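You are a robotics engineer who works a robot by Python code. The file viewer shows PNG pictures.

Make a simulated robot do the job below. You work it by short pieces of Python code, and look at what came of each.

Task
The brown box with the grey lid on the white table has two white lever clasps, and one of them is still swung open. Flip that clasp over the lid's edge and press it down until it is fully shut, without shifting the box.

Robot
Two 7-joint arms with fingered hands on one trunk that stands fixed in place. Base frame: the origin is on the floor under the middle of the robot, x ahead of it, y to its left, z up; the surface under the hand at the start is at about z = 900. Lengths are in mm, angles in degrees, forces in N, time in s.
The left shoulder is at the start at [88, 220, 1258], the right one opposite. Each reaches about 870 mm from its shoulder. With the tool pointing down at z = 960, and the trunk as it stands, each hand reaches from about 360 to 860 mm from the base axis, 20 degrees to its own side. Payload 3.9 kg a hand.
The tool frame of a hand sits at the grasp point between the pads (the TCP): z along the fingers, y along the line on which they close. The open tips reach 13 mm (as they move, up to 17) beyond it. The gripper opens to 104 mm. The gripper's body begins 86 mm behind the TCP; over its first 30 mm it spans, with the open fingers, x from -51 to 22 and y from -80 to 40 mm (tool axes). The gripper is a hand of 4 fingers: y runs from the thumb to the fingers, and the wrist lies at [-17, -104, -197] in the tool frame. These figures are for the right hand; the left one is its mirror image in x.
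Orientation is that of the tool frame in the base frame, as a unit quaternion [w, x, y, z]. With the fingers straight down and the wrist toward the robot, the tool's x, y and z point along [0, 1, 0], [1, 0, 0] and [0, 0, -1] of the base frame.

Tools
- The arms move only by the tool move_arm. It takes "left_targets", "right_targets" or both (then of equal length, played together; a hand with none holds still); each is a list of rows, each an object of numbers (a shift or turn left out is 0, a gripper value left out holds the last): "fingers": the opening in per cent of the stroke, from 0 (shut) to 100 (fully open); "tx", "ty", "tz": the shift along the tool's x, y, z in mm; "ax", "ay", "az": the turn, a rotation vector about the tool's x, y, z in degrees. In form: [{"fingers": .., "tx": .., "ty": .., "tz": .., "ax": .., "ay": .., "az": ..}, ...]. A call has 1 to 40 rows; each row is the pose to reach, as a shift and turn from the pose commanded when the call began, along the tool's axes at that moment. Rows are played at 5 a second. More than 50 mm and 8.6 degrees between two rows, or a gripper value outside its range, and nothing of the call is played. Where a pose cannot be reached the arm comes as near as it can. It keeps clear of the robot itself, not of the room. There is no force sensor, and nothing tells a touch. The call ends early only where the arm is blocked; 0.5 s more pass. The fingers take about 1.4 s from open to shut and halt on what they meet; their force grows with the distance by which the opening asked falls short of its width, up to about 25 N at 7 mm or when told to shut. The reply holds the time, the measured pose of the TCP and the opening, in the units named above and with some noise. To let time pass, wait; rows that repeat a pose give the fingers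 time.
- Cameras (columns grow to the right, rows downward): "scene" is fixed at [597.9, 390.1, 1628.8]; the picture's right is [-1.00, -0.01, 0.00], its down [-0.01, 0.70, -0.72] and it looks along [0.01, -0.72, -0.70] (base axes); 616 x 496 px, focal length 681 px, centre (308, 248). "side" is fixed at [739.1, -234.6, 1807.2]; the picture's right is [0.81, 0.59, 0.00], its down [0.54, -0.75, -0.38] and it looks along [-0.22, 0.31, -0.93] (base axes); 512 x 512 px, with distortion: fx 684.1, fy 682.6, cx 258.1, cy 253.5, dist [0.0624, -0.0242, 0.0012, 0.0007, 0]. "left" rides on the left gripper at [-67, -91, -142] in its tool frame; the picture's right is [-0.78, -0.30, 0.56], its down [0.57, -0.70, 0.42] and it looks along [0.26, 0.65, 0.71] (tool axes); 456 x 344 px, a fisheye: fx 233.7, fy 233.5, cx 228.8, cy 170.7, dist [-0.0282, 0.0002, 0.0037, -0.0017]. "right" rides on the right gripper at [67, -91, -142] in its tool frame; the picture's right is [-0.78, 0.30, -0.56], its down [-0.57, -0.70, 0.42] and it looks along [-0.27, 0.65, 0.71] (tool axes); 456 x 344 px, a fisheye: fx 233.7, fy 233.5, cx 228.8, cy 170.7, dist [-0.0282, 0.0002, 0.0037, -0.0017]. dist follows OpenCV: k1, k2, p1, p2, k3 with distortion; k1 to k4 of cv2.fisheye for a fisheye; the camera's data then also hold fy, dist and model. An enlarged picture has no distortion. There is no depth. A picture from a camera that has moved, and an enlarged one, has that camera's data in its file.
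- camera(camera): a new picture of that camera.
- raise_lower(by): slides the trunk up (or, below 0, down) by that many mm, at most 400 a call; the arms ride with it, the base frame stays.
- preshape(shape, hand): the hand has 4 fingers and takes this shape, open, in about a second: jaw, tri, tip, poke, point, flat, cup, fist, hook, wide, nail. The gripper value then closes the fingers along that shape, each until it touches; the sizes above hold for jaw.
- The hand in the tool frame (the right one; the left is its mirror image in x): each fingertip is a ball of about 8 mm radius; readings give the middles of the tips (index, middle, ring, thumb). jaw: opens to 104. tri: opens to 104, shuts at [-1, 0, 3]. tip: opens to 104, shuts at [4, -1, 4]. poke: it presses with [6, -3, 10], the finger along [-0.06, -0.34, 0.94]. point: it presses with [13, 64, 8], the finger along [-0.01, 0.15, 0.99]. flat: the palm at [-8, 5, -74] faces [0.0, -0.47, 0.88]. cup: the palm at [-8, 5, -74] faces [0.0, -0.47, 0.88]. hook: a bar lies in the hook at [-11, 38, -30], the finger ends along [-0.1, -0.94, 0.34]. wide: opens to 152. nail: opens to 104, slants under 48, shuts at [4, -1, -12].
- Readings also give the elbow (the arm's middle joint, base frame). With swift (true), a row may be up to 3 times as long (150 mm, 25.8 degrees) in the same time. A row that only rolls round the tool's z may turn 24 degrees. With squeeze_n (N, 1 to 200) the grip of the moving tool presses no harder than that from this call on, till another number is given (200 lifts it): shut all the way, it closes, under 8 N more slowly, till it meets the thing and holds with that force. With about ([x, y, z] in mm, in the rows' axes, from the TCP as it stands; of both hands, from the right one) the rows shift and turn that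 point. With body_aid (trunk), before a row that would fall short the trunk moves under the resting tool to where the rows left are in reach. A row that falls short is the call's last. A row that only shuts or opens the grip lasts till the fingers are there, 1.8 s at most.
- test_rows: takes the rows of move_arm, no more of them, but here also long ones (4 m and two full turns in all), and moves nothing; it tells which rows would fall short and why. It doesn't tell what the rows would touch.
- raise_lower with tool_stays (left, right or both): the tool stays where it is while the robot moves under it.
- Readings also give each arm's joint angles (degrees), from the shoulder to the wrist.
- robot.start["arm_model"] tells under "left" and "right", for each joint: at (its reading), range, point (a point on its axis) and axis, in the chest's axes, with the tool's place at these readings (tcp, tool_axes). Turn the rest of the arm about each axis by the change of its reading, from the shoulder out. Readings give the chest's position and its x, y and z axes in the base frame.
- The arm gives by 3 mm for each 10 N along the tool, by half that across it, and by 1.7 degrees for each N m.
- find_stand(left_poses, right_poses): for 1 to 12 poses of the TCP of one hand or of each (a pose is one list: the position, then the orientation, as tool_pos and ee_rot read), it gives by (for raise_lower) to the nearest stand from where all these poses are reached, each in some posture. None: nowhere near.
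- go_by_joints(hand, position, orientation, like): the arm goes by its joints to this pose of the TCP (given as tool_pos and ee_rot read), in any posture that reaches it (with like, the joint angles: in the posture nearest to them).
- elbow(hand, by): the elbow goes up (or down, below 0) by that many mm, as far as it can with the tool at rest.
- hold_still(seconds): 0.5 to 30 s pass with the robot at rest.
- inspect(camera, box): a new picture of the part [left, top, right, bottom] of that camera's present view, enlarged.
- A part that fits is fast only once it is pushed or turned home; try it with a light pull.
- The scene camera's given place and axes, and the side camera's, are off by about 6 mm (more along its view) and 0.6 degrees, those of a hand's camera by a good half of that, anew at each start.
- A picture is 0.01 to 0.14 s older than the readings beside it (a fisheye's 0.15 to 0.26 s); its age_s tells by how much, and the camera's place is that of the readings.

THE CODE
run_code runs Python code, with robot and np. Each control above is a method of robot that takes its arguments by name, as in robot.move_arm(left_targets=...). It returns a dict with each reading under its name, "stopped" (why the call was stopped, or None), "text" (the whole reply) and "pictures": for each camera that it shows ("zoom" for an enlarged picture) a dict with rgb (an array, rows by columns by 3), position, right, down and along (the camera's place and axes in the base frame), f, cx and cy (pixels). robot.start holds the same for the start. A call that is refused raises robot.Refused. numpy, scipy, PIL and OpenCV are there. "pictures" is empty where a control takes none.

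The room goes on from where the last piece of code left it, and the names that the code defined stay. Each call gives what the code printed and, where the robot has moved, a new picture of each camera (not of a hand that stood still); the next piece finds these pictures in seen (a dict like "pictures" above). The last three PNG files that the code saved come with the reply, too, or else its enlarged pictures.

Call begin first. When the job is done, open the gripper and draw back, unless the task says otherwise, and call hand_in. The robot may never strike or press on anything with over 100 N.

Request:
begin()

```text
The code runs in /workdir/runs/start0.
time_s: 0.0
left_tool_pos: [540.1, 115.7, 1218.3]
left_ee_rot: [-0.001, 0.707, 0.707, 0.0]
left_opening: 103.6
left_shape: jaw
left_fingertips: [[-12.6, 58.7, 2.5], [11.6, 59.5, 3.7], [35.0, 59.9, 0.0], [0.4, -59.8, 1.2]]
left_joint angles: [62.1, 53.7, -32.4, 125.3, 58.6, -106.8, 65.7]
left_elbow: [314.1, 398.9, 1216.2]
right_tool_pos: [518.0, -314.0, 1154.3]
right_ee_rot: [0.0, 0.707, 0.707, 0.001]
right_opening: 103.7
right_shape: jaw
right_fingertips: [[11.2, 59.6, 2.8], [-11.4, 60.5, 3.9], [-34.5, 58.7, -0.1], [0.4, -60.1, 1.0]]
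right_joint angles: [14.6, 88.1, 0.9, 130.9, 72.2, -76.1, 46.8]
right_elbow: [126.9, -509.6, 1249.0]
trunk travel left (down, up): [-700.0, 240.0]
chest position: [0.4, 0.1, 1246.3]
chest axes: [[1.0, -0.0002, -0.0002], [0.0002, 1.0, 0.0001], [0.0002, -0.0001, 1.0]]
at 0 s; pictures: scene, right, left, side
```

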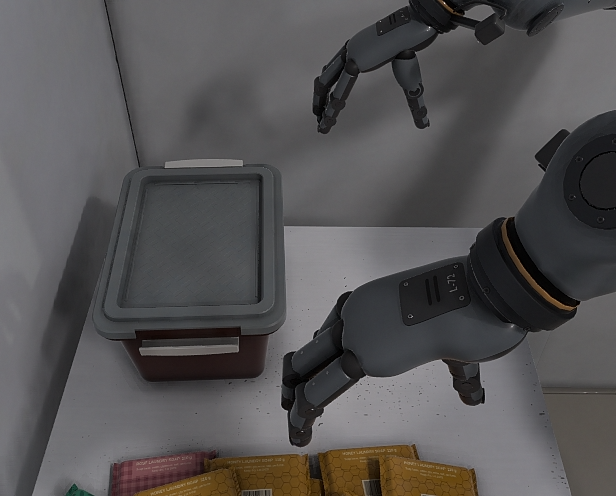

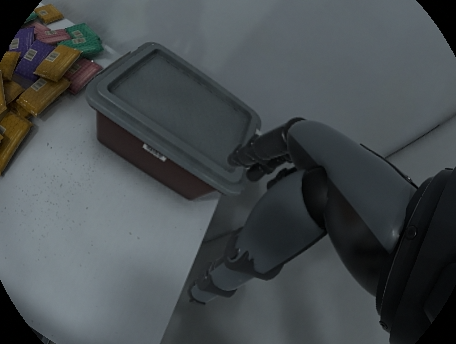

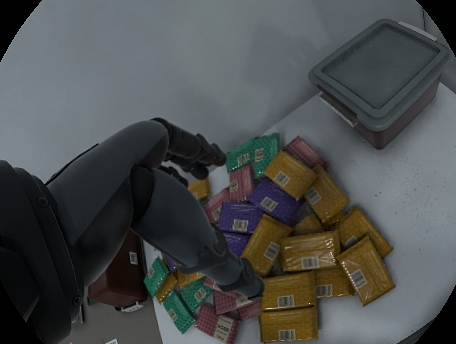

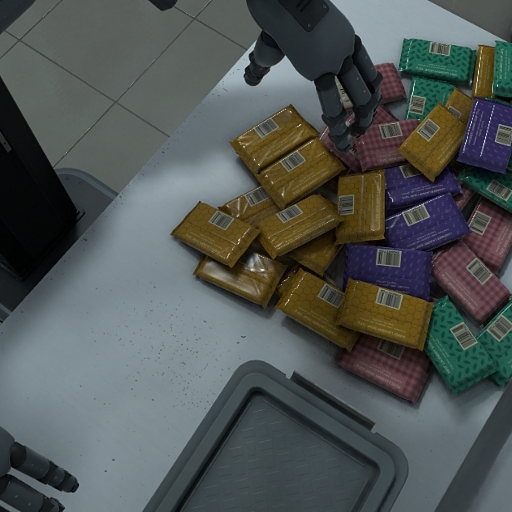

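```python
import numpy as np
from PIL import Image
print(robot.start.keys())
for k,v in robot.start['pictures'].items():
    print(k,{a:b for a,b in v.items() if a!='rgb'})
print(robot.start['arm_model'])
r1=robot.inspect(camera='scene',box=[90,270,290,400])
r2=robot.inspect(camera='scene',box=[110,130,300,230])
r3=robot.inspect(camera='side',box=[240,330,420,470])
for r in (r1,r2,r3):
    print({a:b for a,b in r['pictures']['zoom'].items() if a!='rgb'}, r['pictures']['zoom']['rgb'].shape)
```

```text
dict_keys(['stopped', 'text', 'time_s', 'left_tool_pos', 'left_ee_rot', 'left_opening', 'left_shape', 'left_fingertips', 'left_joint angles', 'left_elbow', 'right_tool_pos', 'right_ee_rot', 'right_opening', 'right_shape', 'right_fingertips', 'right_joint angles', 'right_elbow', 'trunk travel left (down, up)', 'chest position', 'chest axes', 'pictures', 'arm_model'])
scene {'position': array([ 597.9,  390.1, 1628.8]), 'right': array([-0.9999, -0.0137,  0.    ]), 'down': array([-0.0095,  0.6951, -0.7189]), 'along': array([ 0.0099, -0.7188, -0.6951]), 'f': 681.4, 'cx': 308.0, 'cy': 248.0, 'age_s': 0.062}
right {'position': array([ 428.9, -246. , 1297.9]), 'right': array([ 0.2959, -0.7758,  0.5574]), 'down': array([-0.7014, -0.5725, -0.4245]), 'along': array([ 0.6484, -0.2653, -0.7135]), 'f': 233.7, 'cx': 228.8, 'cy': 170.7, 'fy': 233.5, 'dist': array([-0.0282,  0.0002,  0.0037, -0.0017]), 'model': 'fisheye', 'age_s': 0.179}
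left {'position': array([ 449.5,   48.8, 1358.8]), 'right': array([-0.2972, -0.7757, -0.5568]), 'down': array([-0.7011,  0.5731, -0.4243]), 'along': array([ 0.6482,  0.2644, -0.7141]), 'f': 233.7, 'cx': 228.8, 'cy': 170.7, 'fy': 233.5, 'dist': array([-0.0282,  0.0002,  0.0037, -0.0017]), 'model': 'fisheye', 'age_s': 0.174}
side {'position': array([ 739.1, -234.6, 1807.2]), 'right': array([0.8098, 0.5867, 0.    ]), 'down': array([ 0.5427, -0.749 , -0.38  ]), 'along': array([-0.223 ,  0.3077, -0.925 ]), 'f': 684.1, 'cx': 258.1, 'cy': 253.5, 'fy': 682.6, 'dist': array([ 0.0624, -0.0242,  0.0012,  0.0007,  0.    ]), 'model': 'radial', 'age_s': 0.086}
{'left': {'at': [62.12, 53.66, -32.37, 125.33, 58.59, -106.81, 65.68], 'range': [[-66.0, 170.0], [-23.0, 147.0], [-147.0, 147.0], [2.0, 144.0], [-164.0, 164.0], [-115.0, 115.0], [-172.0, 172.0]], 'point': [[69.8, 153.6, 0.1], [87.9, 219.9, 10.5], [149.6, 278.8, -5.4], [313.6, 398.7, -29.3], [357.9, 310.0, 25.0], [435.3, 133.1, 167.3], [468.4, 133.1, 123.4]], 'axis': [[0.0001, -0.9554, -0.2955], [0.4674, -0.2612, 0.8446], [-0.7108, -0.679, 0.1835], [0.1936, -0.4397, -0.877], [-0.1406, 0.8723, -0.4683], [-0.7278, -0.4118, -0.5485], [-0.602, 0.0003, 0.7985]], 'slides': [False, False, False, False, False, False, False], 'tcp': [539.8, 116.3, -29.3], 'tool_axes': [[0.0003, 1.0, -0.0002], [1.0, -0.0003, 0.0002], [0.0002, -0.0002, -1.0]]}, 'right': {'at': [14.57, 88.15, 0.93, 130.89, 72.19, -76.12, 46.83], 'range': [[-66.0, 170.0], [-23.0, 147.0], [-147.0, 147.0], [2.0, 144.0], [-164.0, 164.0], [-115.0, 115.0], [-172.0, 172.0]], 'point': [[69.8, -153.5, 0.1], [75.0, -222.8, 0.7], [82.1, -309.2, -1.2], [127.4, -508.7, 1.9], [221.6, -452.5, 29.1], [413.9, -330.5, 104.4], [447.0, -330.5, 60.5]], 'axis': [[-0.0001, -0.9553, 0.2956], [-0.9678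, -0.0743, -0.2404], [0.0821, -0.9964, -0.0222], [-0.2536, -0.0425, 0.9664], [0.6749, 0.708, 0.2082], [0.5823, -0.6842, 0.4392], [0.602, -0.0003, -0.7985]], 'slides': [False, False, False, False, False, False, False], 'tcp': [518.4, -313.8, -92.1], 'tool_axes': [[0.0002, 1.0, -0.0002], [1.0, -0.0002, 0.0002], [0.0002, -0.0002, -1.0]]}}
{'position': array([ 597.9,  390.1, 1628.8]), 'right': array([-0.9999, -0.0137,  0.    ]), 'down': array([-0.0095,  0.6951, -0.7189]), 'along': array([ 0.0099, -0.7188, -0.6951]), 'f': 2098.6, 'cx': 671.4, 'cy': -20.0, 'age_s': 0.062} (496, 616, 3)
{'position': array([ 597.9,  390.1, 1628.8]), 'right': array([-0.9999, -0.0137,  0.    ]), 'down': array([-0.0095,  0.6951, -0.7189]), 'along': array([ 0.0099, -0.7188, -0.6951]), 'f': 2209.1, 'cx': 641.9, 'cy': 468.5, 'age_s': 0.062} (496, 616, 3)
{'position': array([ 739.1, -234.6, 1807.2]), 'right': array([0.8098, 0.5867, 0.    ]), 'down': array([ 0.5427, -0.749 , -0.38  ]), 'along': array([-0.223 ,  0.3077, -0.925 ]), 'f': 1954.1, 'cx': 51.7, 'cy': -160.7, 'age_s': 0.086} (512, 512, 3)
at 0 s; pictures: 002_zoom.png, 003_zoom.png, 004_zoom.png
```

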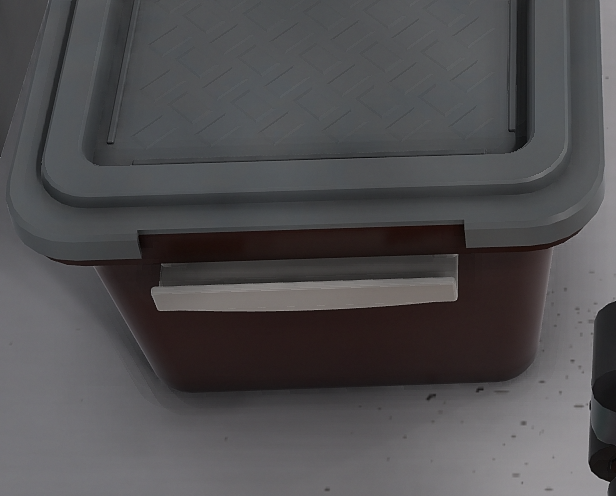

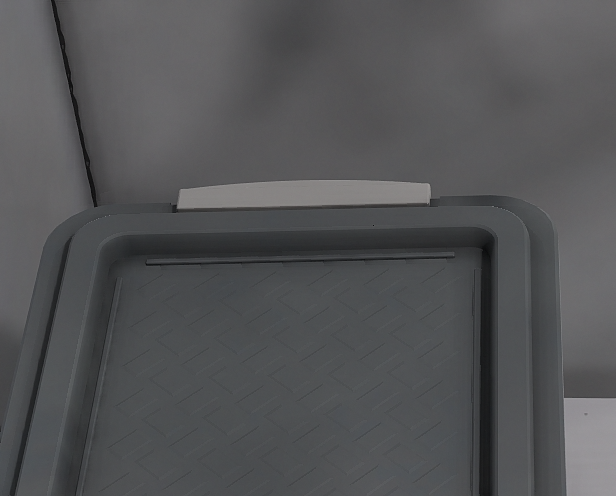

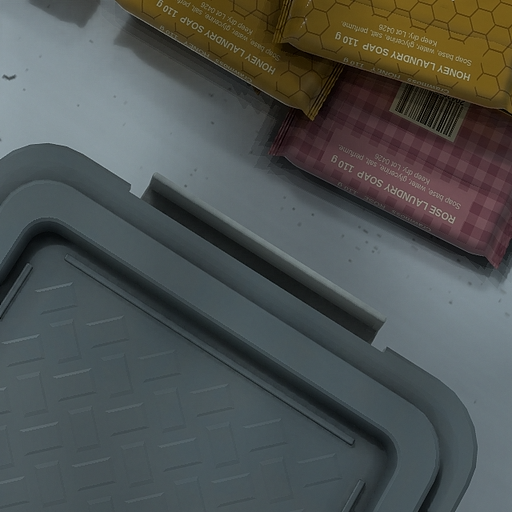

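```python
Z={}
Z['sc1']=r1['pictures']['zoom'];Z['sc2']=r2['pictures']['zoom'];Z['sd1']=r3['pictures']['zoom']
Z['l1']=robot.inspect(camera='left',box=[300,65,390,145])['pictures']['zoom']
Z['l2']=robot.inspect(camera='left',box=[300,10,456,155])['pictures']['zoom']
Z['r1']=robot.inspect(camera='right',box=[75,30,275,210])['pictures']['zoom']
for k in ['l1','l2','r1']:
    print({a:b for a,b in Z[k].items() if a!='rgb'}, Z[k]['rgb'].shape)
```

```text
{'position': array([ 449.5,   48.8, 1358.8]), 'right': array([-0.2972, -0.7757, -0.5568]), 'down': array([-0.7011,  0.5731, -0.4243]), 'along': array([ 0.6482,  0.2644, -0.7141]), 'f': 738.2, 'cx': -233.9, 'cy': 496.4, 'age_s': 0.174} (456, 456, 3)
{'position': array([ 449.5,   48.8, 1358.8]), 'right': array([-0.2972, -0.7757, -0.5568]), 'down': array([-0.7011,  0.5731, -0.4243]), 'along': array([ 0.6482,  0.2644, -0.7141]), 'f': 219.8, 'cx': -15.5, 'cy': 471.1, 'age_s': 0.174} (456, 456, 3)
{'position': array([ 428.9, -246. , 1297.9]), 'right': array([ 0.2959, -0.7758,  0.5574]), 'down': array([-0.7014, -0.5725, -0.4245]), 'along': array([ 0.6484, -0.2653, -0.7135]), 'f': 384.6, 'cx': 366.3, 'cy': 356.4, 'age_s': 0.179} (456, 456, 3)
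at 0 s; pictures: 005_zoom.png, 006_zoom.png, 007_zoom.png
```

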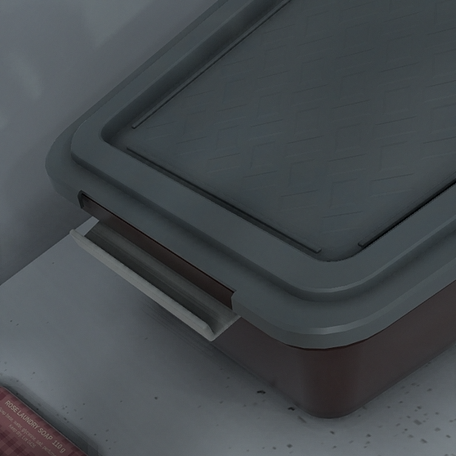

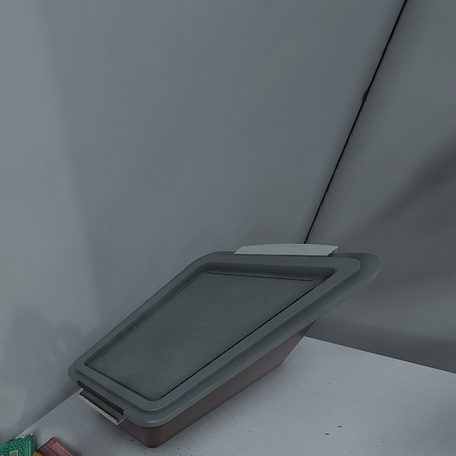

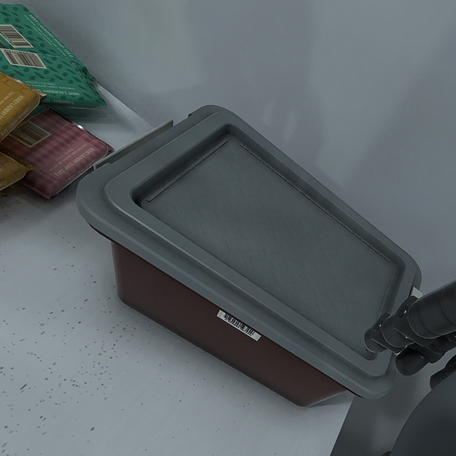

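```python
def ray(c,u,v):
    d=c['along']+c['right']*(u-c['cx'])/c['f']+c['down']*(v-c['cy'])/c['f']
    return np.array(c['position'],float),d/np.linalg.norm(d)
def proj(c,p):
    q=np.array(p,float)-c['position']
    z=q@c['along']
    return np.array([c['cx']+c['f']*(q@c['right'])/z,c['cy']+c['f']*(q@c['down'])/z])
def tri(obs):
    A=np.zeros((3,3));b=np.zeros(3)
    R=[ray(*o) for o in obs]
    for o,d in R:
        M=np.eye(3)-np.outer(d,d);A+=M;b+=M@o
    p=np.linalg.solve(A,b)
    return p.round(1),[round(float(np.linalg.norm(np.cross(p-o,d))),1) for o,d in R]
def onz(c,u,v,z):
    o,d=ray(c,u,v);return (o+d*(z-o[2])/d[2]).round(1)
print('clasp tip near(-x)',tri([(Z['sc1'],457,278),(Z['sd1'],154,175),(Z['l1'],215,333)]))
print('clasp tip far(+x)',tri([(Z['sc1'],152,288),(Z['sd1'],386,321),(Z['l1'],71,231)]))
print('notch near',tri([(Z['sc1'],465,222),(Z['sd1'],131,190),(Z['l1'],233,291)]))
print('notch far',tri([(Z['sc1'],138,231),(Z['sd1'],382,352),(Z['l1'],79,191)]))
Z['sc3']=robot.inspect(camera='scene',box=[200,315,270,372])['pictures']['zoom']
Z['sc4']=robot.inspect(camera='scene',box=[110,315,180,372])['pictures']['zoom']
Z['l3']=robot.inspect(camera='left',box=[335,105,370,140])['pictures']['zoom']
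```

```text
clasp tip near(-x) (array([ 673. ,  -70.6, 1027. ]), [9.4, 2.9, 7.1])
clasp tip far(+x) (array([ 780.9,  -64. , 1028.9]), [8.9, 4.1, 5.7])
notch near (array([ 671.5,  -83. , 1045.1]), [7.5, 3.5, 5.3])
notch far (array([ 785.8,  -77.5, 1044.5]), [8.7, 4.8, 5.2])
at 0 s; pictures: 008_zoom.png, 009_zoom.png, 010_zoom.png
```

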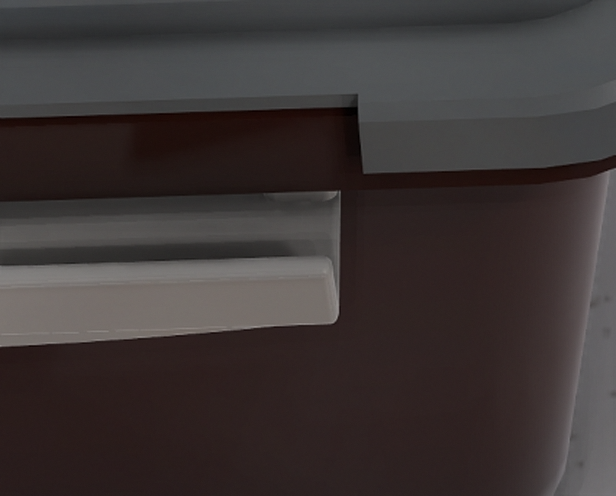

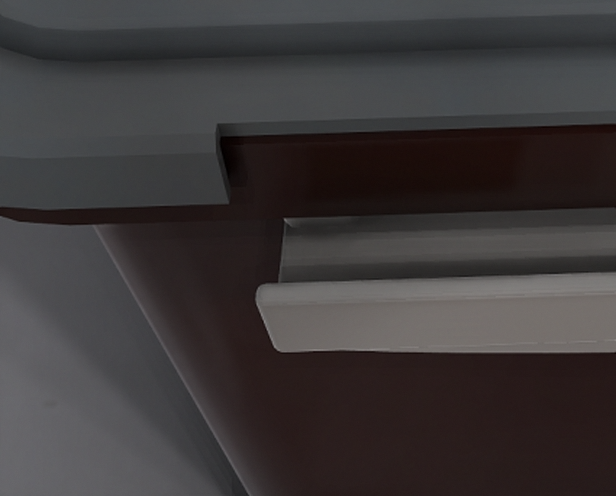

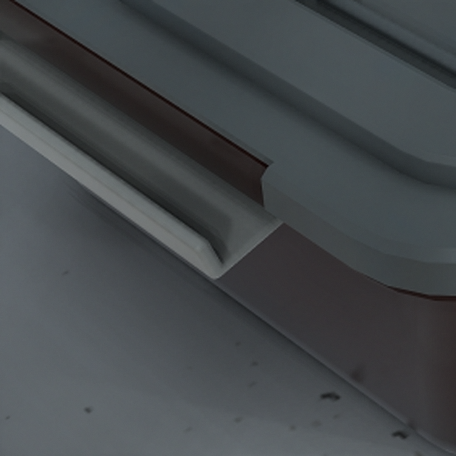

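```python
from scipy.spatial.transform import Rotation as Rot, Slerp
def q2R(q): return Rot.from_quat([q[1],q[2],q[3],q[0]]).as_matrix()
def R2q(R):
    q=Rot.from_matrix(R).as_quat(); return [float(q[3]),float(q[0]),float(q[1]),float(q[2])]
last=dict(robot.start)
cmd={h:(np.array(last[h+'_tool_pos'],float),q2R(last[h+'_ee_rot'])) for h in('left','right')}
Rdown=np.array([[0,1,0],[1,0,0],[0,0,-1.]]).T
def rx(a): return Rot.from_euler('x',a,degrees=True).as_matrix()
def ry(a): return Rot.from_euler('y',a,degrees=True).as_matrix()
def rz(a): return Rot.from_euler('z',a,degrees=True).as_matrix()
def row(h,p,R,f=None):
    p0,R0=cmd[h]
    t=R0.T@(np.array(p,float)-p0); a=Rot.from_matrix(R0.T@R).as_rotvec(degrees=True)
    d=dict(tx=float(t[0]),ty=float(t[1]),tz=float(t[2]),ax=float(a[0]),ay=float(a[1]),az=float(a[2]))
    if f is not None: d['fingers']=f
    return d
def interp(p0,R0,p,R,step=30,astep=6):
    p=np.array(p,float)
    a=np.degrees(Rot.from_matrix(R0.T@R).magnitude())
    n=max(1,int(np.ceil(max(np.linalg.norm(p-p0)/step,a/astep))))
    s=Slerp([0,1],Rot.from_matrix([R0,R]))
    return [(p0+(p-p0)*i/n,s(i/n).as_matrix()) for i in range(1,n+1)]
def show(r,h):
    p=np.array(r[h+'_tool_pos']);R=q2R(r[h+'_ee_rot'])
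    print(h,'t',r.get('time_s'),'pos',p,'err',(p-cmd[h][0]).round(1),'rot err',Rot.from_matrix(R@cmd[h][1].T).as_rotvec(degrees=True).round(1),'stopped',r['stopped'])
def play(h,poses,f=None,test=False,**kw):
    global last
    rows=[row(h,p,R,f) for p,R in poses]
    if test:
        r=robot.test_rows(**{h+'_targets':rows}); print(r['text']); return r
    r=robot.move_arm(**{h+'_targets':rows},**kw)
    last=r
    cmd[h]=(np.array(poses[-1][0],float),poses[-1][1])
    show(r,h)
    if r['stopped'] or np.linalg.norm(np.array(r[h+'_tool_pos'])-cmd[h][0])>8: print(r['text'])
    return r
def go(h,p,R=None,step=30,astep=6,f=None,test=False,**kw):
    if R is None: R=cmd[h][1]
    return play(h,interp(*cmd[h],p,R,step,astep),f,test,**kw)
R45=ry(-40)@Rdown
print(R45.round(2))
go('left',[590,25,1075],R45,test=True)
```

```text
[[ 0.    0.77  0.64]
 [ 1.    0.    0.  ]
 [ 0.    0.64 -0.77]]
every row is in reach
left fingertips at the last pose, as now bent (base frame): [[637.0, 13.0, 1110.0], [639.0, 36.0, 1110.0], [636.0, 60.0, 1113.0], [545.0, 25.0, 1035.0]]
at 0 s; pictures: scene, side
```

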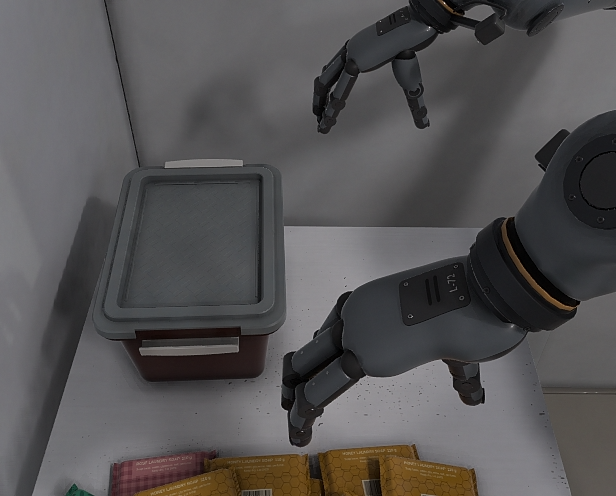

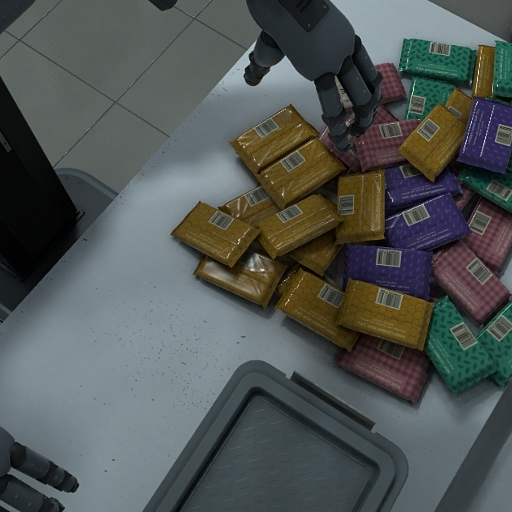

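```python
r=go('left',[590,15,1065],R45)
print(r['text'])
```

```text
left t 2.0 pos [ 590.6   14.2 1064.2] err [ 0.6 -0.8 -0.8] rot err [-0.   0.1 -0.1] stopped None
time_s: 2.0
left_tool_pos: [590.6, 14.2, 1064.2]
left_ee_rot: [0.242, 0.665, 0.664, 0.241]
left_opening: 103.7
left_shape: jaw
left_fingertips: [[-12.6, 58.7, 2.5], [11.6, 59.5, 3.7], [35.0, 59.9, 0.0], [0.4, -59.8, 1.2]]
left_joint angles: [50.6, 43.2, -73.1, 117.9, -17.7, -82.0, 92.1]
left_elbow: [301.8, 363.9, 1126.9]
right_tool_pos: [517.9, -313.9, 1154.2]
right_ee_rot: [0.0, 0.707, 0.707, 0.001]
right_opening: 103.7
right_shape: jaw
right_fingertips: [[11.2, 59.6, 2.8], [-11.4, 60.5, 3.9], [-34.5, 58.7, -0.1], [0.4, -60.1, 1.0]]
right_joint angles: [14.6, 88.1, 0.9, 130.9, 72.2, -76.1, 46.8]
right_elbow: [126.9, -509.6, 1249.0]
left joints allow a turn about the tool's z of: [110.0, -80.0]
trunk travel left (down, up): [-700.0, 240.0]
chest position: [0.2, 0.3, 1246.2]
chest axes: [[1.0, 0.0, 0.0], [0.0, 1.0, -0.0001], [0.0, 0.0001, 1.0]]
at 2 s; pictures: scene, left, side
```

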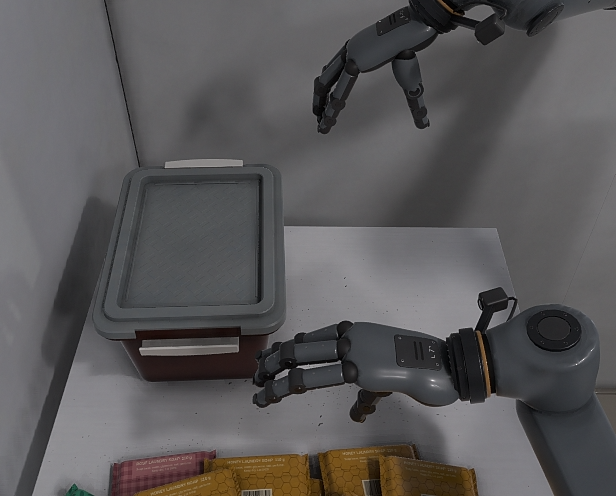

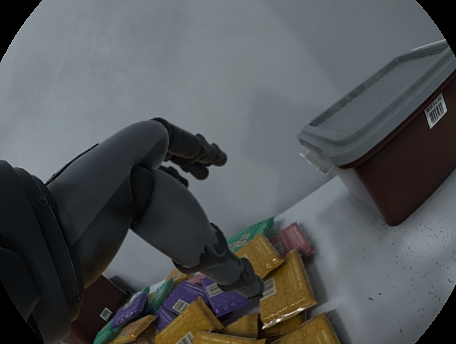

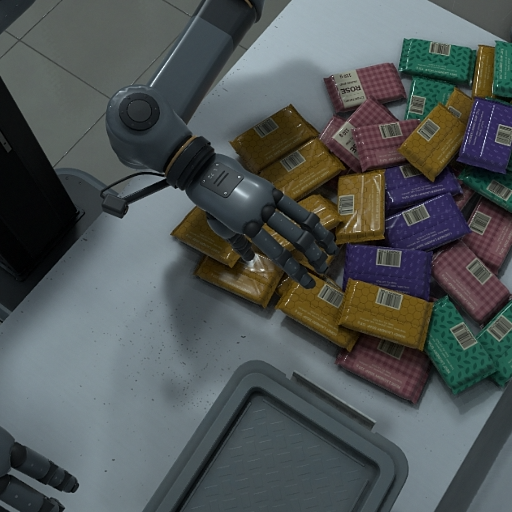

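```python
Z['l4']=robot.inspect(camera='left',box=[285,120,355,190])['pictures']['zoom']
Z['l5']=robot.inspect(camera='left',box=[395,20,455,80])['pictures']['zoom']
for k in ['l4','l5']:
    print({a:b for a,b in Z[k].items() if a!='rgb'}, Z[k]['rgb'].shape)
```

```text
{'position': array([ 428.2,  -53.1, 1115.3]), 'right': array([ 0.1288, -0.778 , -0.6149]), 'down': array([-0.2629,  0.5711, -0.7776]), 'along': array([ 0.9562,  0.2618, -0.131 ]), 'f': 1226.2, 'cx': -301.6, 'cy': 323.2, 'age_s': 0.165} (456, 456, 3)
{'position': array([ 428.2,  -53.1, 1115.3]), 'right': array([ 0.1288, -0.778 , -0.6149]), 'down': array([-0.2629,  0.5711, -0.7776]), 'along': array([ 0.9562,  0.2618, -0.131 ]), 'f': 280.5, 'cx': -145.8, 'cy': 601.4, 'age_s': 0.165} (456, 456, 3)
at 2 s; pictures: 015_zoom.png, 016_zoom.png
```

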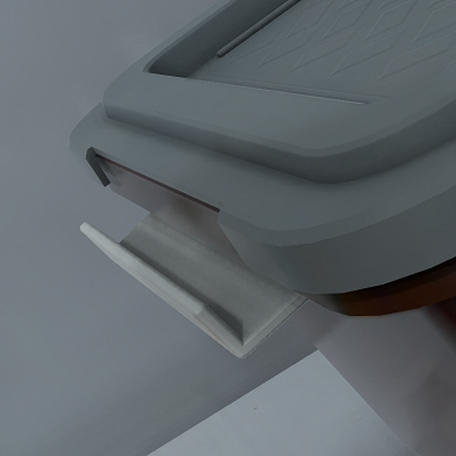

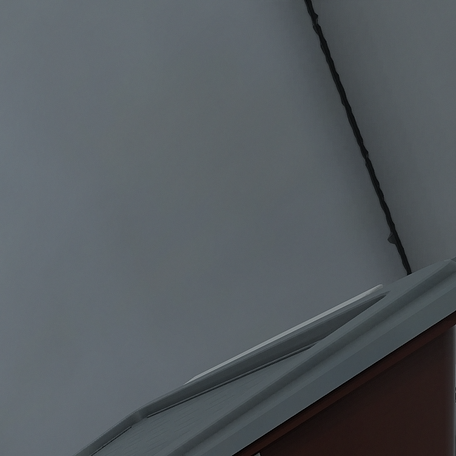

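```python
import cv2
def fish_ray(c,u,v):
    if c.get('model')=='fisheye':
        K=np.array([[c['f'],0,c['cx']],[0,c['fy'],c['cy']],[0,0,1]])
        x,y=cv2.fisheye.undistortPoints(np.array([[[u,v]]],float),K,np.array(c['dist'],float))[0,0]
    elif c.get('model')=='radial':
        K=np.array([[c['f'],0,c['cx']],[0,c['fy'],c['cy']],[0,0,1]])
        x,y=cv2.undistortPoints(np.array([[[u,v]]],float),K,np.array(c['dist'],float))[0,0]
    else:
        x,y=(u-c['cx'])/c['f'],(v-c['cy'])/c['f']
    d=c['along']+c['right']*x+c['down']*y
    return np.array(c['position'],float),d/np.linalg.norm(d)
ray=fish_ray
def projN(c,P):
    q=np.atleast_2d(np.array(P,float))-c['position']
    X=np.stack([q@c['right'],q@c['down'],q@c['along']],-1)
    x=X[:,0]/X[:,2];y=X[:,1]/X[:,2]
    if c.get('model')=='fisheye':
        r=np.hypot(X[:,0],X[:,1]);th=np.arctan2(r,X[:,2]);k=c['dist']
        td=th*(1+k[0]*th**2+k[1]*th**4+k[2]*th**6+k[3]*th**8)
        x=X[:,0]/r*td;y=X[:,1]/r*td
    elif c.get('model')=='radial':
        k=c['dist'];r2=x*x+y*y;s=1+k[0]*r2+k[1]*r2*r2
        x,y=x*s+2*k[2]*x*y+k[3]*(r2+2*x*x),y*s+k[2]*(r2+2*y*y)+2*k[3]*x*y
    return np.stack([c['cx']+c['f']*x,c['cy']+c.get('fy',c['f'])*y],-1)
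def upright(c,target,half=50,N=800,up=(0,0,1)):
    pos=np.array(c['position'],float);a=np.array(target,float)-pos;D=np.linalg.norm(a);a/=D
    r=np.cross(a,up);r/=np.linalg.norm(r);d=np.cross(a,r)
    f=N/2/(half/D)
    u,v=np.meshgrid(np.arange(N),np.arange(N))
    P=pos+a+r*((u.ravel()-N/2)/f)[:,None]+d*((v.ravel()-N/2)/f)[:,None]
    uv=projN(c,P).astype(np.float32)
    im=cv2.remap(c['rgb'],uv[:,0].reshape(N,N),uv[:,1].reshape(N,N),cv2.INTER_CUBIC)
    return dict(rgb=im,position=pos,right=r,down=d,along=a,f=f,cx=N/2,cy=N/2)
def look(cam,target,half=50,name=None,N=800,gain=1.5):
    c=robot.camera(camera=cam)['pictures'][cam]
    t=np.array(target,float)
    pts=[t+half*1.15*(c['right']*i+c['down']*j) for i in(-1,1) for j in(-1,1)]
    a=t-c['position'];a/=np.linalg.norm(a);r=np.cross(a,[0,0,1]);r/=np.linalg.norm(r);d=np.cross(a,r)
    pts=[t+half*0.9*(r*i+d*j) for i in(-1,1) for j in(-1,1)]
    uv=projN(c,pts);H,W=c['rgb'].shape[:2]
    box=[max(0,int(uv[:,0].min())),max(0,int(uv[:,1].min())),min(W,int(uv[:,0].max())+1),min(H,int(uv[:,1].max())+1)]
    z=robot.inspect(camera=cam,box=box)['pictures']['zoom']
    v=upright(z,t,half,N)
    if name:
        Z[name]=v; Image.fromarray(np.clip(v['rgb']*float(gain),0,255).astype(np.uint8)).save(name+'.png')
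    return v
S=robot.start['pictures']
print('packet',tri([(S['side'],256,285),(S['left'],365,270)]))
print('barcodes',tri([(S['side'],290,213),(S['left'],311,262)]),tri([(S['side'],293,161),(S['left'],286,301)]),tri([(S['side'],388,299),(S['left'],281,179)]))
print('box foot',tri([(S['scene'],258,378),(S['left'],379,149)]))
R60=ry(-58)@Rdown
go('left',[640,15,1050],R60,test=True)
```

```text
packet (array([493.3,  64.6, 720.6]), [20.0, 20.0])
barcodes (array([532.4, 125.9, 949.7]), [0.1, 0.1]) (array([488.5, 196.8, 949.2]), [0.2, 0.2]) (array([709.6,  98. , 955.9]), [2.0, 2.0])
box foot (array([ 666.5, -122.3,  892.8]), [5.2, 5.2])
every row is in reach
left fingertips at the last pose, as now bent (base frame): [[674.0, 3.0, 1098.0], [675.0, 26.0, 1099.0], [672.0, 50.0, 1101.0], [609.0, 15.0, 998.0]]
at 2 s; pictures: scene, side
```

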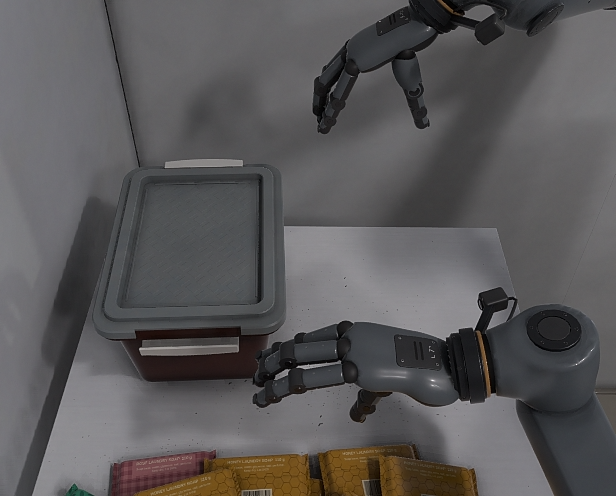

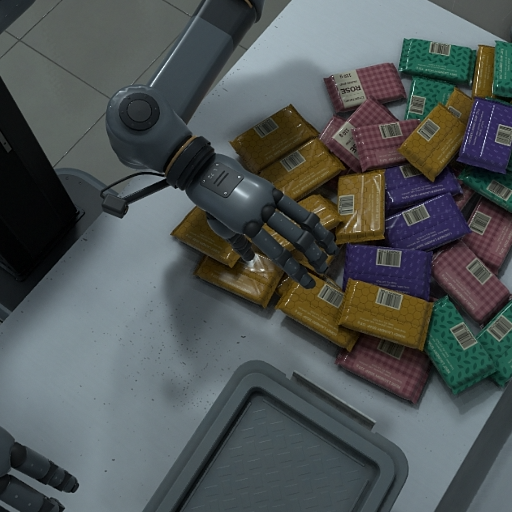

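```python
look('left',[680,-75,1035],45,'pA')
r=go('left',[640,10,1045],R60)
print(r['left_elbow'])
robot.hold_still(seconds=0.5)
v=look('left',[680,-85,1035],45,'pB')
print(v['position'])
```

```text
left t 3.1 pos [ 641.3    8.2 1043.7] err [ 1.3 -1.8 -1.3] rot err [-0.1  0.   0. ] stopped None
[306.7, 345.8, 1114.5]
[ 472.1  -59.2 1041.8]
at 4 s; pictures: scene, left, side, pA.png, pB.png
```

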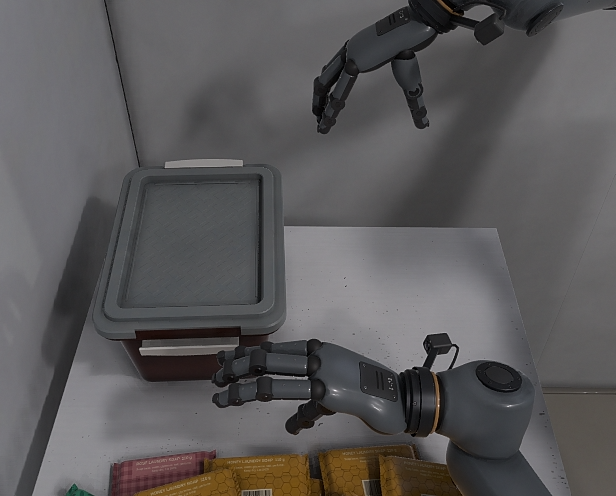

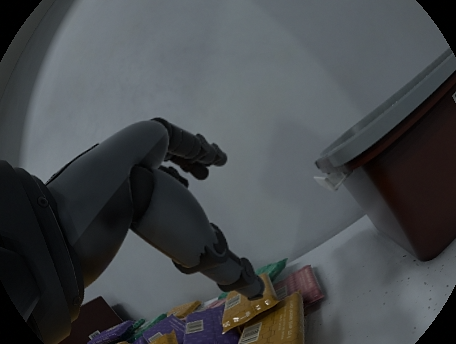

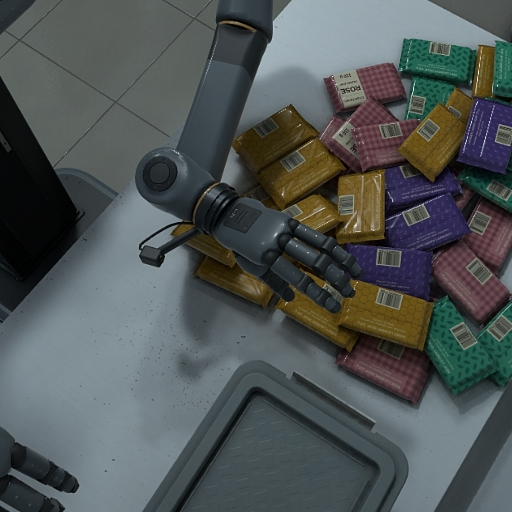

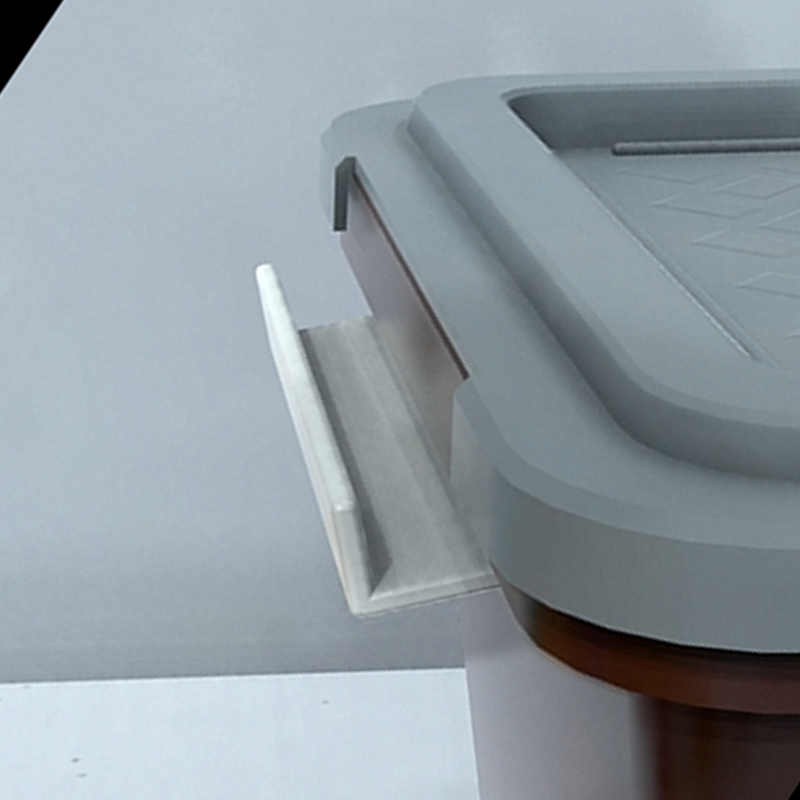

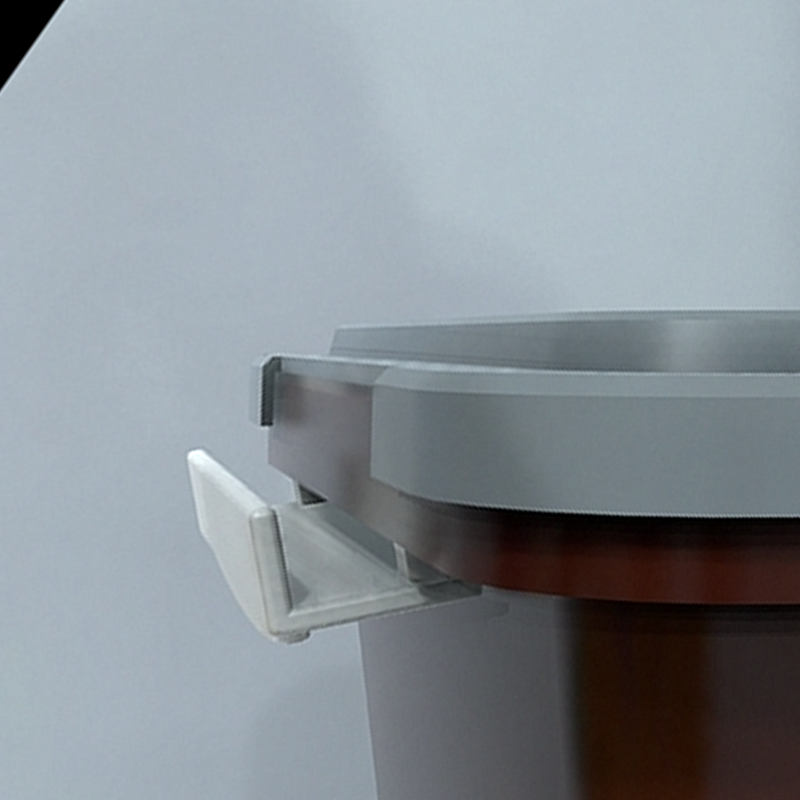

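```python
A,B=Z['pA'],Z['pB']
print('near lip tip',tri([(A,345,505),(B,261,513),(Z['l3'],204,246)]))
print('near corner',tri([(A,358,613),(B,277,637),(Z['l3'],217,278)]))
print('far lip tip',tri([(A,264,266),(B,196,453),(Z['l1'],72,231)]))
print('notch near',tri([(A,468,376),(B,388,368),(Z['l3'],272,163)]))
print('notch far',tri([(A,354,157),(B,279,356),(Z['l1'],81,191)]))
print('skirt far bottom',tri([(A,335,230),(B,262,425),(Z['l1'],81,208)]))
def onx(c,u,v,x):
    o,d=ray(c,u,v);return (o+d*(x-o[0])/d[0]).round(1)
for n,(u,v) in dict(tip=(261,513),corner=(277,637),root=(481,592),rootT=(470,583),lug=(410,580),notch=(388,368),skirt=(372,478)).items():
    print(n,onx(B,u,v,676))
```

```text
near lip tip (array([ 673.3,  -68.4, 1023.8]), [1.2, 1.0, 0.8])
near corner (array([ 673.8,  -69.9, 1010.3]), [1.4, 1.2, 0.9])
far lip tip (array([ 778.4,  -62.9, 1024.2]), [1.5, 1.2, 0.7])
notch near (array([ 669.8,  -81.9, 1039.6]), [1.2, 1.0, 0.4])
notch far (array([ 783.7,  -76.9, 1039.9]), [1.4, 1.0, 0.9])
skirt far bottom (array([ 784.7,  -74.1, 1028.3]), [1.3, 1.0, 0.7])
tip [ 676.   -69.2 1022.8]
corner [ 676.   -70.9 1009.1]
root [ 676.   -93.6 1013.7]
rootT [ 676.   -92.3 1014.7]
lug [ 676.   -85.6 1015.2]
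notch [ 676.   -83.2 1038.7]
skirt [ 676.   -81.4 1026.5]
at 4 s; pictures: none, as the robot has not moved
```

```python
def line_xy(obs):
    A=[];b=[]
    for o_ in obs:
        o,d=ray(*o_);n=np.array([-d[1],d[0]]);n/=np.linalg.norm(n);A.append(n);b.append(n@o[:2])
    return np.linalg.lstsq(np.array(A),np.array(b),rcond=None)[0]
print('wall corner',line_xy([(S['scene'],103,0),(S['scene'],137,160),(Z['l2'],405,2),(Z['l2'],306,240),(S['right'],440,125)]))
print('shut clasp near end',tri([(Z['sc2'],430,205),(Z['l2'],328,256)]),'far end',tri([(Z['sc2'],177,210),(Z['l2'],234,253)]))
print('table far edge',onz(S['scene'],400,227,900),onz(S['scene'],496,228,900),onz(S['scene'],545,400,900),onz(S['scene'],50,440,900))
go('right',[600,-470,1075],ry(-55)@Rdown,test=True)
```

```text
wall corner [ 963.48596473 -740.76201264]
shut clasp near end (array([ 703.1, -394.7, 1023.3]), [6.4, 6.4]) far end (array([ 813.5, -383. , 1029. ]), [5.8, 5.8])
table far edge [ 462.7 -413.6  900. ] [ 310.6 -413.3  900. ] [308.2 -94.2 900. ] [911.1 -30.3 900. ]
every row is in reach
right fingertips at the last pose, as now bent (base frame): [[637.0, -458.0, 1122.0], [638.0, -481.0, 1123.0], [634.0, -505.0, 1124.0], [567.0, -470.0, 1026.0]]
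at 4 s; pictures: scene, side
```

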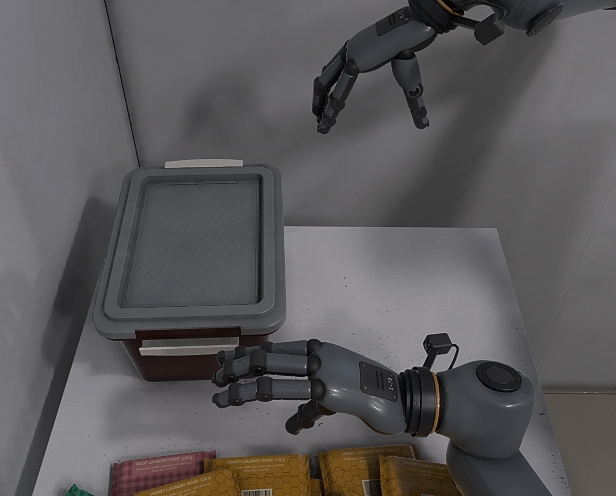

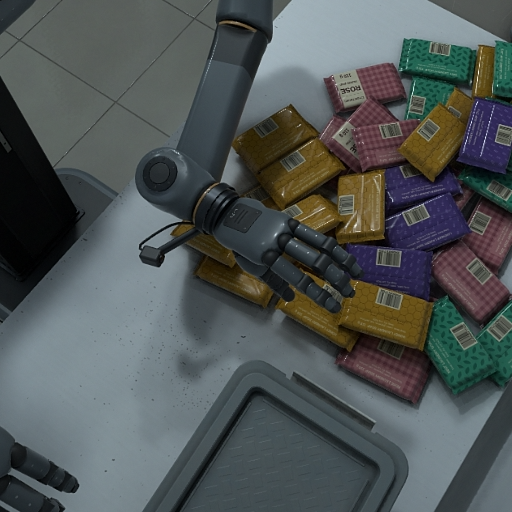

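```python
r=go('right',[610,-470,1100],ry(-45)@Rdown)
print(r['right_elbow'])
robot.hold_still(seconds=0.5)
look('right',[700,-385,1035],45,'qA')
r=go('right',[650,-475,1050],ry(-58)@Rdown)
print(r['right_elbow'])
robot.hold_still(seconds=0.5)
v=look('right',[700,-385,1035],45,'qB');print(v['position'])
```

```text
right t 5.8 pos [ 609.9 -470.7 1100.7] err [-0.1 -0.7  0.7] rot err [0.  0.1 0. ] stopped None
[57.0, -467.3, 1085.1]
right t 7.4 pos [ 650.4 -474.6 1050.3] err [0.4 0.4 0.3] rot err [-0.3 -0.   0.1] stopped None
[91.1, -416.4, 1032.0]
[ 481.5 -407.3 1049.9]
at 8 s; pictures: scene, right, side, qA.png, qB.png
```

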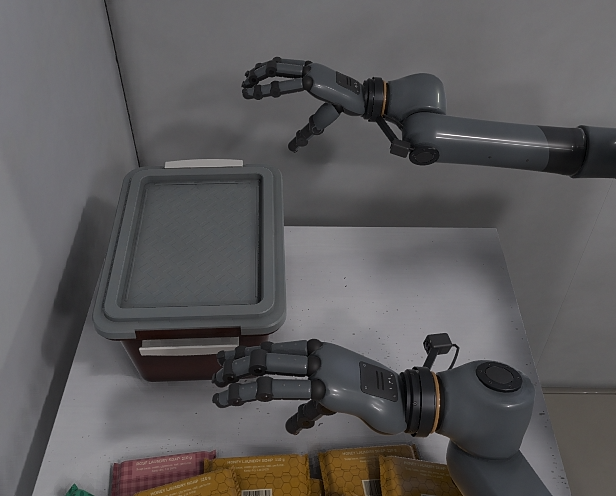

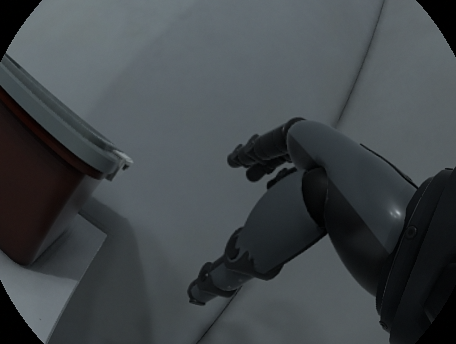

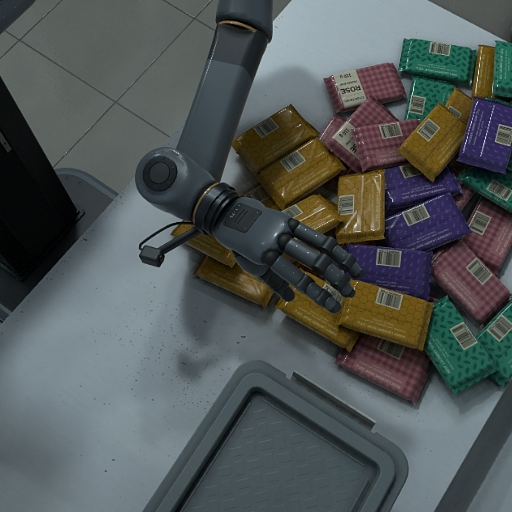

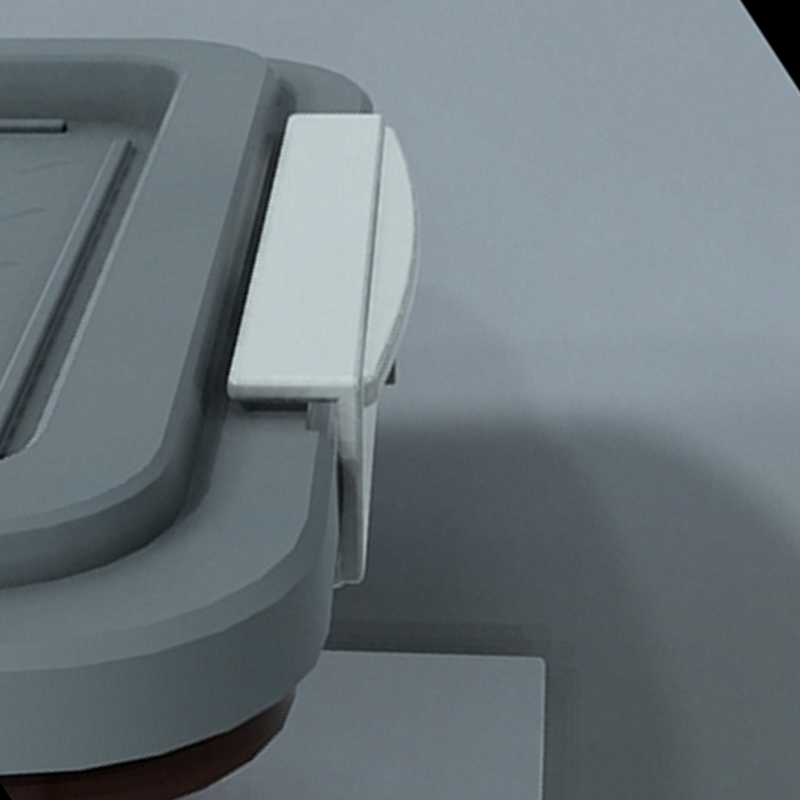

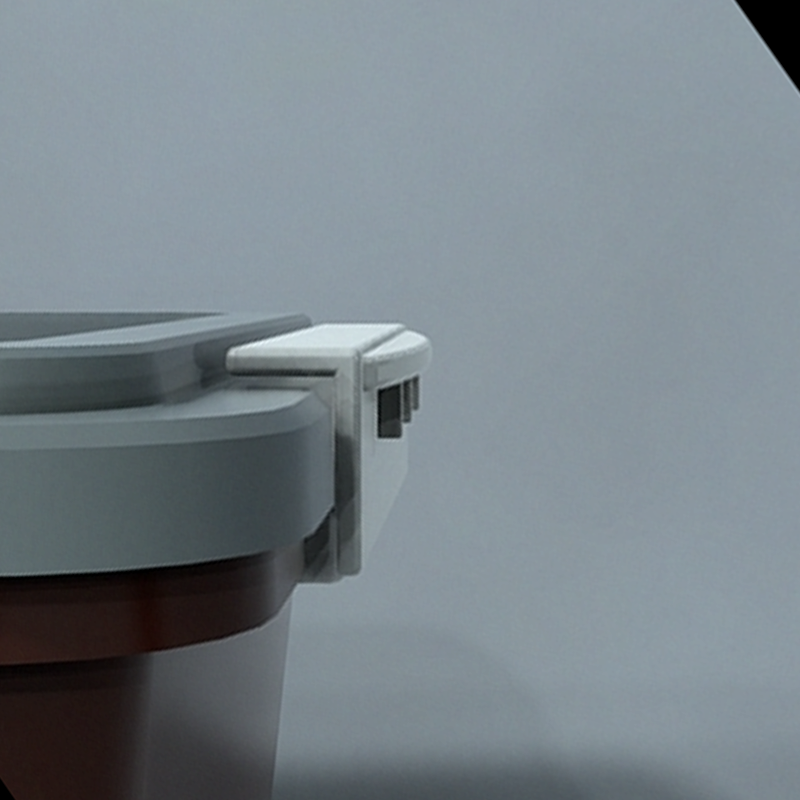

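```python
QA,QB=Z['qA'],Z['qB']
for n,a,b in [('lip tip top',(231,382),(229,350)),('top outer',(358,383),(357,349)),('bottom outer',(362,581),(358,573)),('far top outer',(380,116),(402,325)),('far lip tip',(290,116),(315,325))]:
    print(n,tri([(QA,*a),(QB,*b)]))
# recess floor ribs
print('rib ends',tri([(Z['sc1'],514,131),(Z['sd1'],30,266),(Z['l1'],361,246)]),tri([(Z['sd1'],67,258),(Z['l1'],320,251)]),tri([(Z['sd1'],353,443),(Z['l1'],127,149)]))
print('rib L only',tri([(A,617,149),(Z['l1'],133,126)]),tri([(A,754,357),(Z['l1'],320,251)]))
r=go('left',[600,40,1110],R45)
r=robot.preshape(shape='poke',hand='left');last=r
print(r['text'])
r=go('right',[610,-420,1170],ry(-30)@Rdown)
```

```text
lip tip top (array([ 689.2, -367.5, 1041. ]), [0.1, 0.1])
top outer (array([ 689.5, -381.3, 1041.2]), [0.1, 0.1])
bottom outer (array([ 690.8, -381.4, 1016.8]), [0.0, 0.0])
far top outer (array([ 798.6, -375.2, 1040.5]), [0.1, 0.1])
far lip tip (array([ 797.3, -361.4, 1040.5]), [0.3, 0.3])
rib ends (array([ 656.8, -129.7, 1040.9]), [8.3, 3.9, 5.9]) (array([ 663. , -117.4, 1036.3]), [1.2, 1.2]) (array([ 791.2, -110.2, 1035.3]), [1.1, 1.1])
rib L only (array([ 801.2, -120.4, 1038. ]), [0.6, 0.6]) (array([ 657. , -110.4, 1046.3]), [0.9, 0.9])
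left t 9.2 pos [ 600.7   40.8 1109.2] err [ 0.7  0.8 -0.8] rot err [-0.   0.1 -0.1] stopped None
time_s: 10.8
left_tool_pos: [600.4, 40.8, 1109.1]
left_ee_rot: [0.242, 0.665, 0.664, 0.241]
left_opening: 0.0
left_shape: poke
left_fingertips: [[-7.2, -1.5, 2.9], [11.1, -3.4, -43.0], [29.9, -7.3, -49.9], [-17.0, 0.7, -34.4]]
left_joint angles: [52.4, 49.0, -67.8, 122.3, -11.2, -80.6, 88.6]
left_elbow: [298.4, 388.1, 1148.5]
right_tool_pos: [648.7, -473.9, 1051.1]
right_ee_rot: [0.343, 0.617, 0.62, 0.341]
right_opening: 103.9
right_shape: jaw
right_fingertips: [[11.2, 59.6, 2.8], [-11.4, 60.5, 3.9], [-35.7, 59.8, 0.3], [0.4, -60.1, 1.0]]
right_joint angles: [-2.4, 41.5, 4.8, 97.4, 23.8, -1.6, 17.8]
right_elbow: [89.2, -416.3, 1030.9]
trunk travel left (down, up): [-700.0, 240.0]
chest position: [0.3, 0.1, 1246.3]
chest axes: [[1.0, 0.0, -0.0001], [0.0, 1.0, 0.0001], [0.0001, -0.0001, 1.0]]
right t 12.3 pos [ 610.3 -420.6 1168.1] err [ 0.3 -0.6 -1.9] rot err [-0.   0.1 -0.3] stopped None
at 12 s; pictures: scene, right, left, side
```

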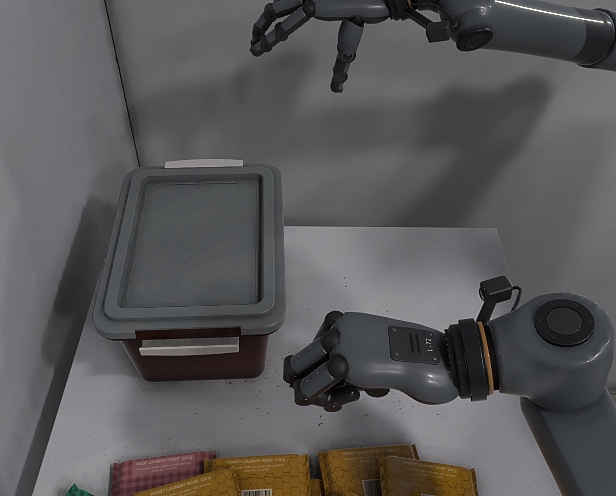

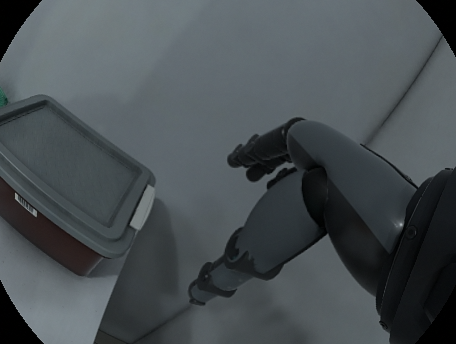

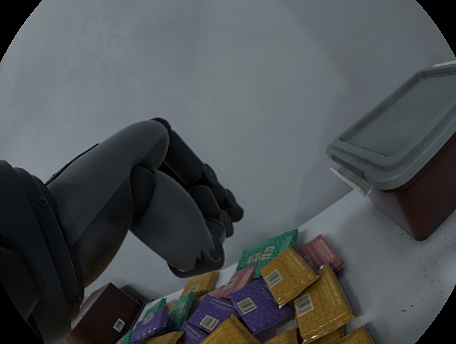

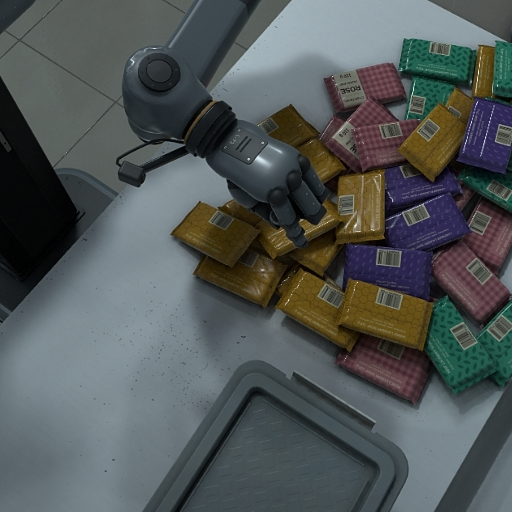

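```python
from PIL import ImageDraw
def tips(r,h):
    return np.array(r[h+'_tool_pos'])+np.array(r[h+'_fingertips'])@q2R(r[h+'_ee_rot']).T
def mark(v,pts,name,rad=8,gain=1.8):
    im=Image.fromarray(np.clip(v['rgb']*float(gain),0,255).astype(np.uint8));d=ImageDraw.Draw(im)
    for p in pts:
        u=projN(v,p)[0];R=v['f']*rad/np.linalg.norm(np.array(p)-v['position'])
        d.ellipse([u[0]-R,u[1]-R,u[0]+R,u[1]+R],outline=(255,255,0))
    im.save(name+'.png')
last=robot.hold_still(seconds=0.5)
T=tips(last,'left');print(T.round(1))
c=T[0]+[-30,0,20]
for cam in ['left','scene','side']:
    v=look(cam,c if cam!='left' else T[0]+[-10,0,10],75 if cam!='left' else 50);mark(v,T,'h_'+cam,gain=2.5)
```

```text
[[ 602.3   34.3 1106.9]
 [ 568.6   51.7 1140.7]
 [ 561.    71.2 1146.5]
 [ 571.6   34.3 1136.8]]
at 13 s; pictures: scene, side, h_left.png, h_scene.png, h_side.png
```

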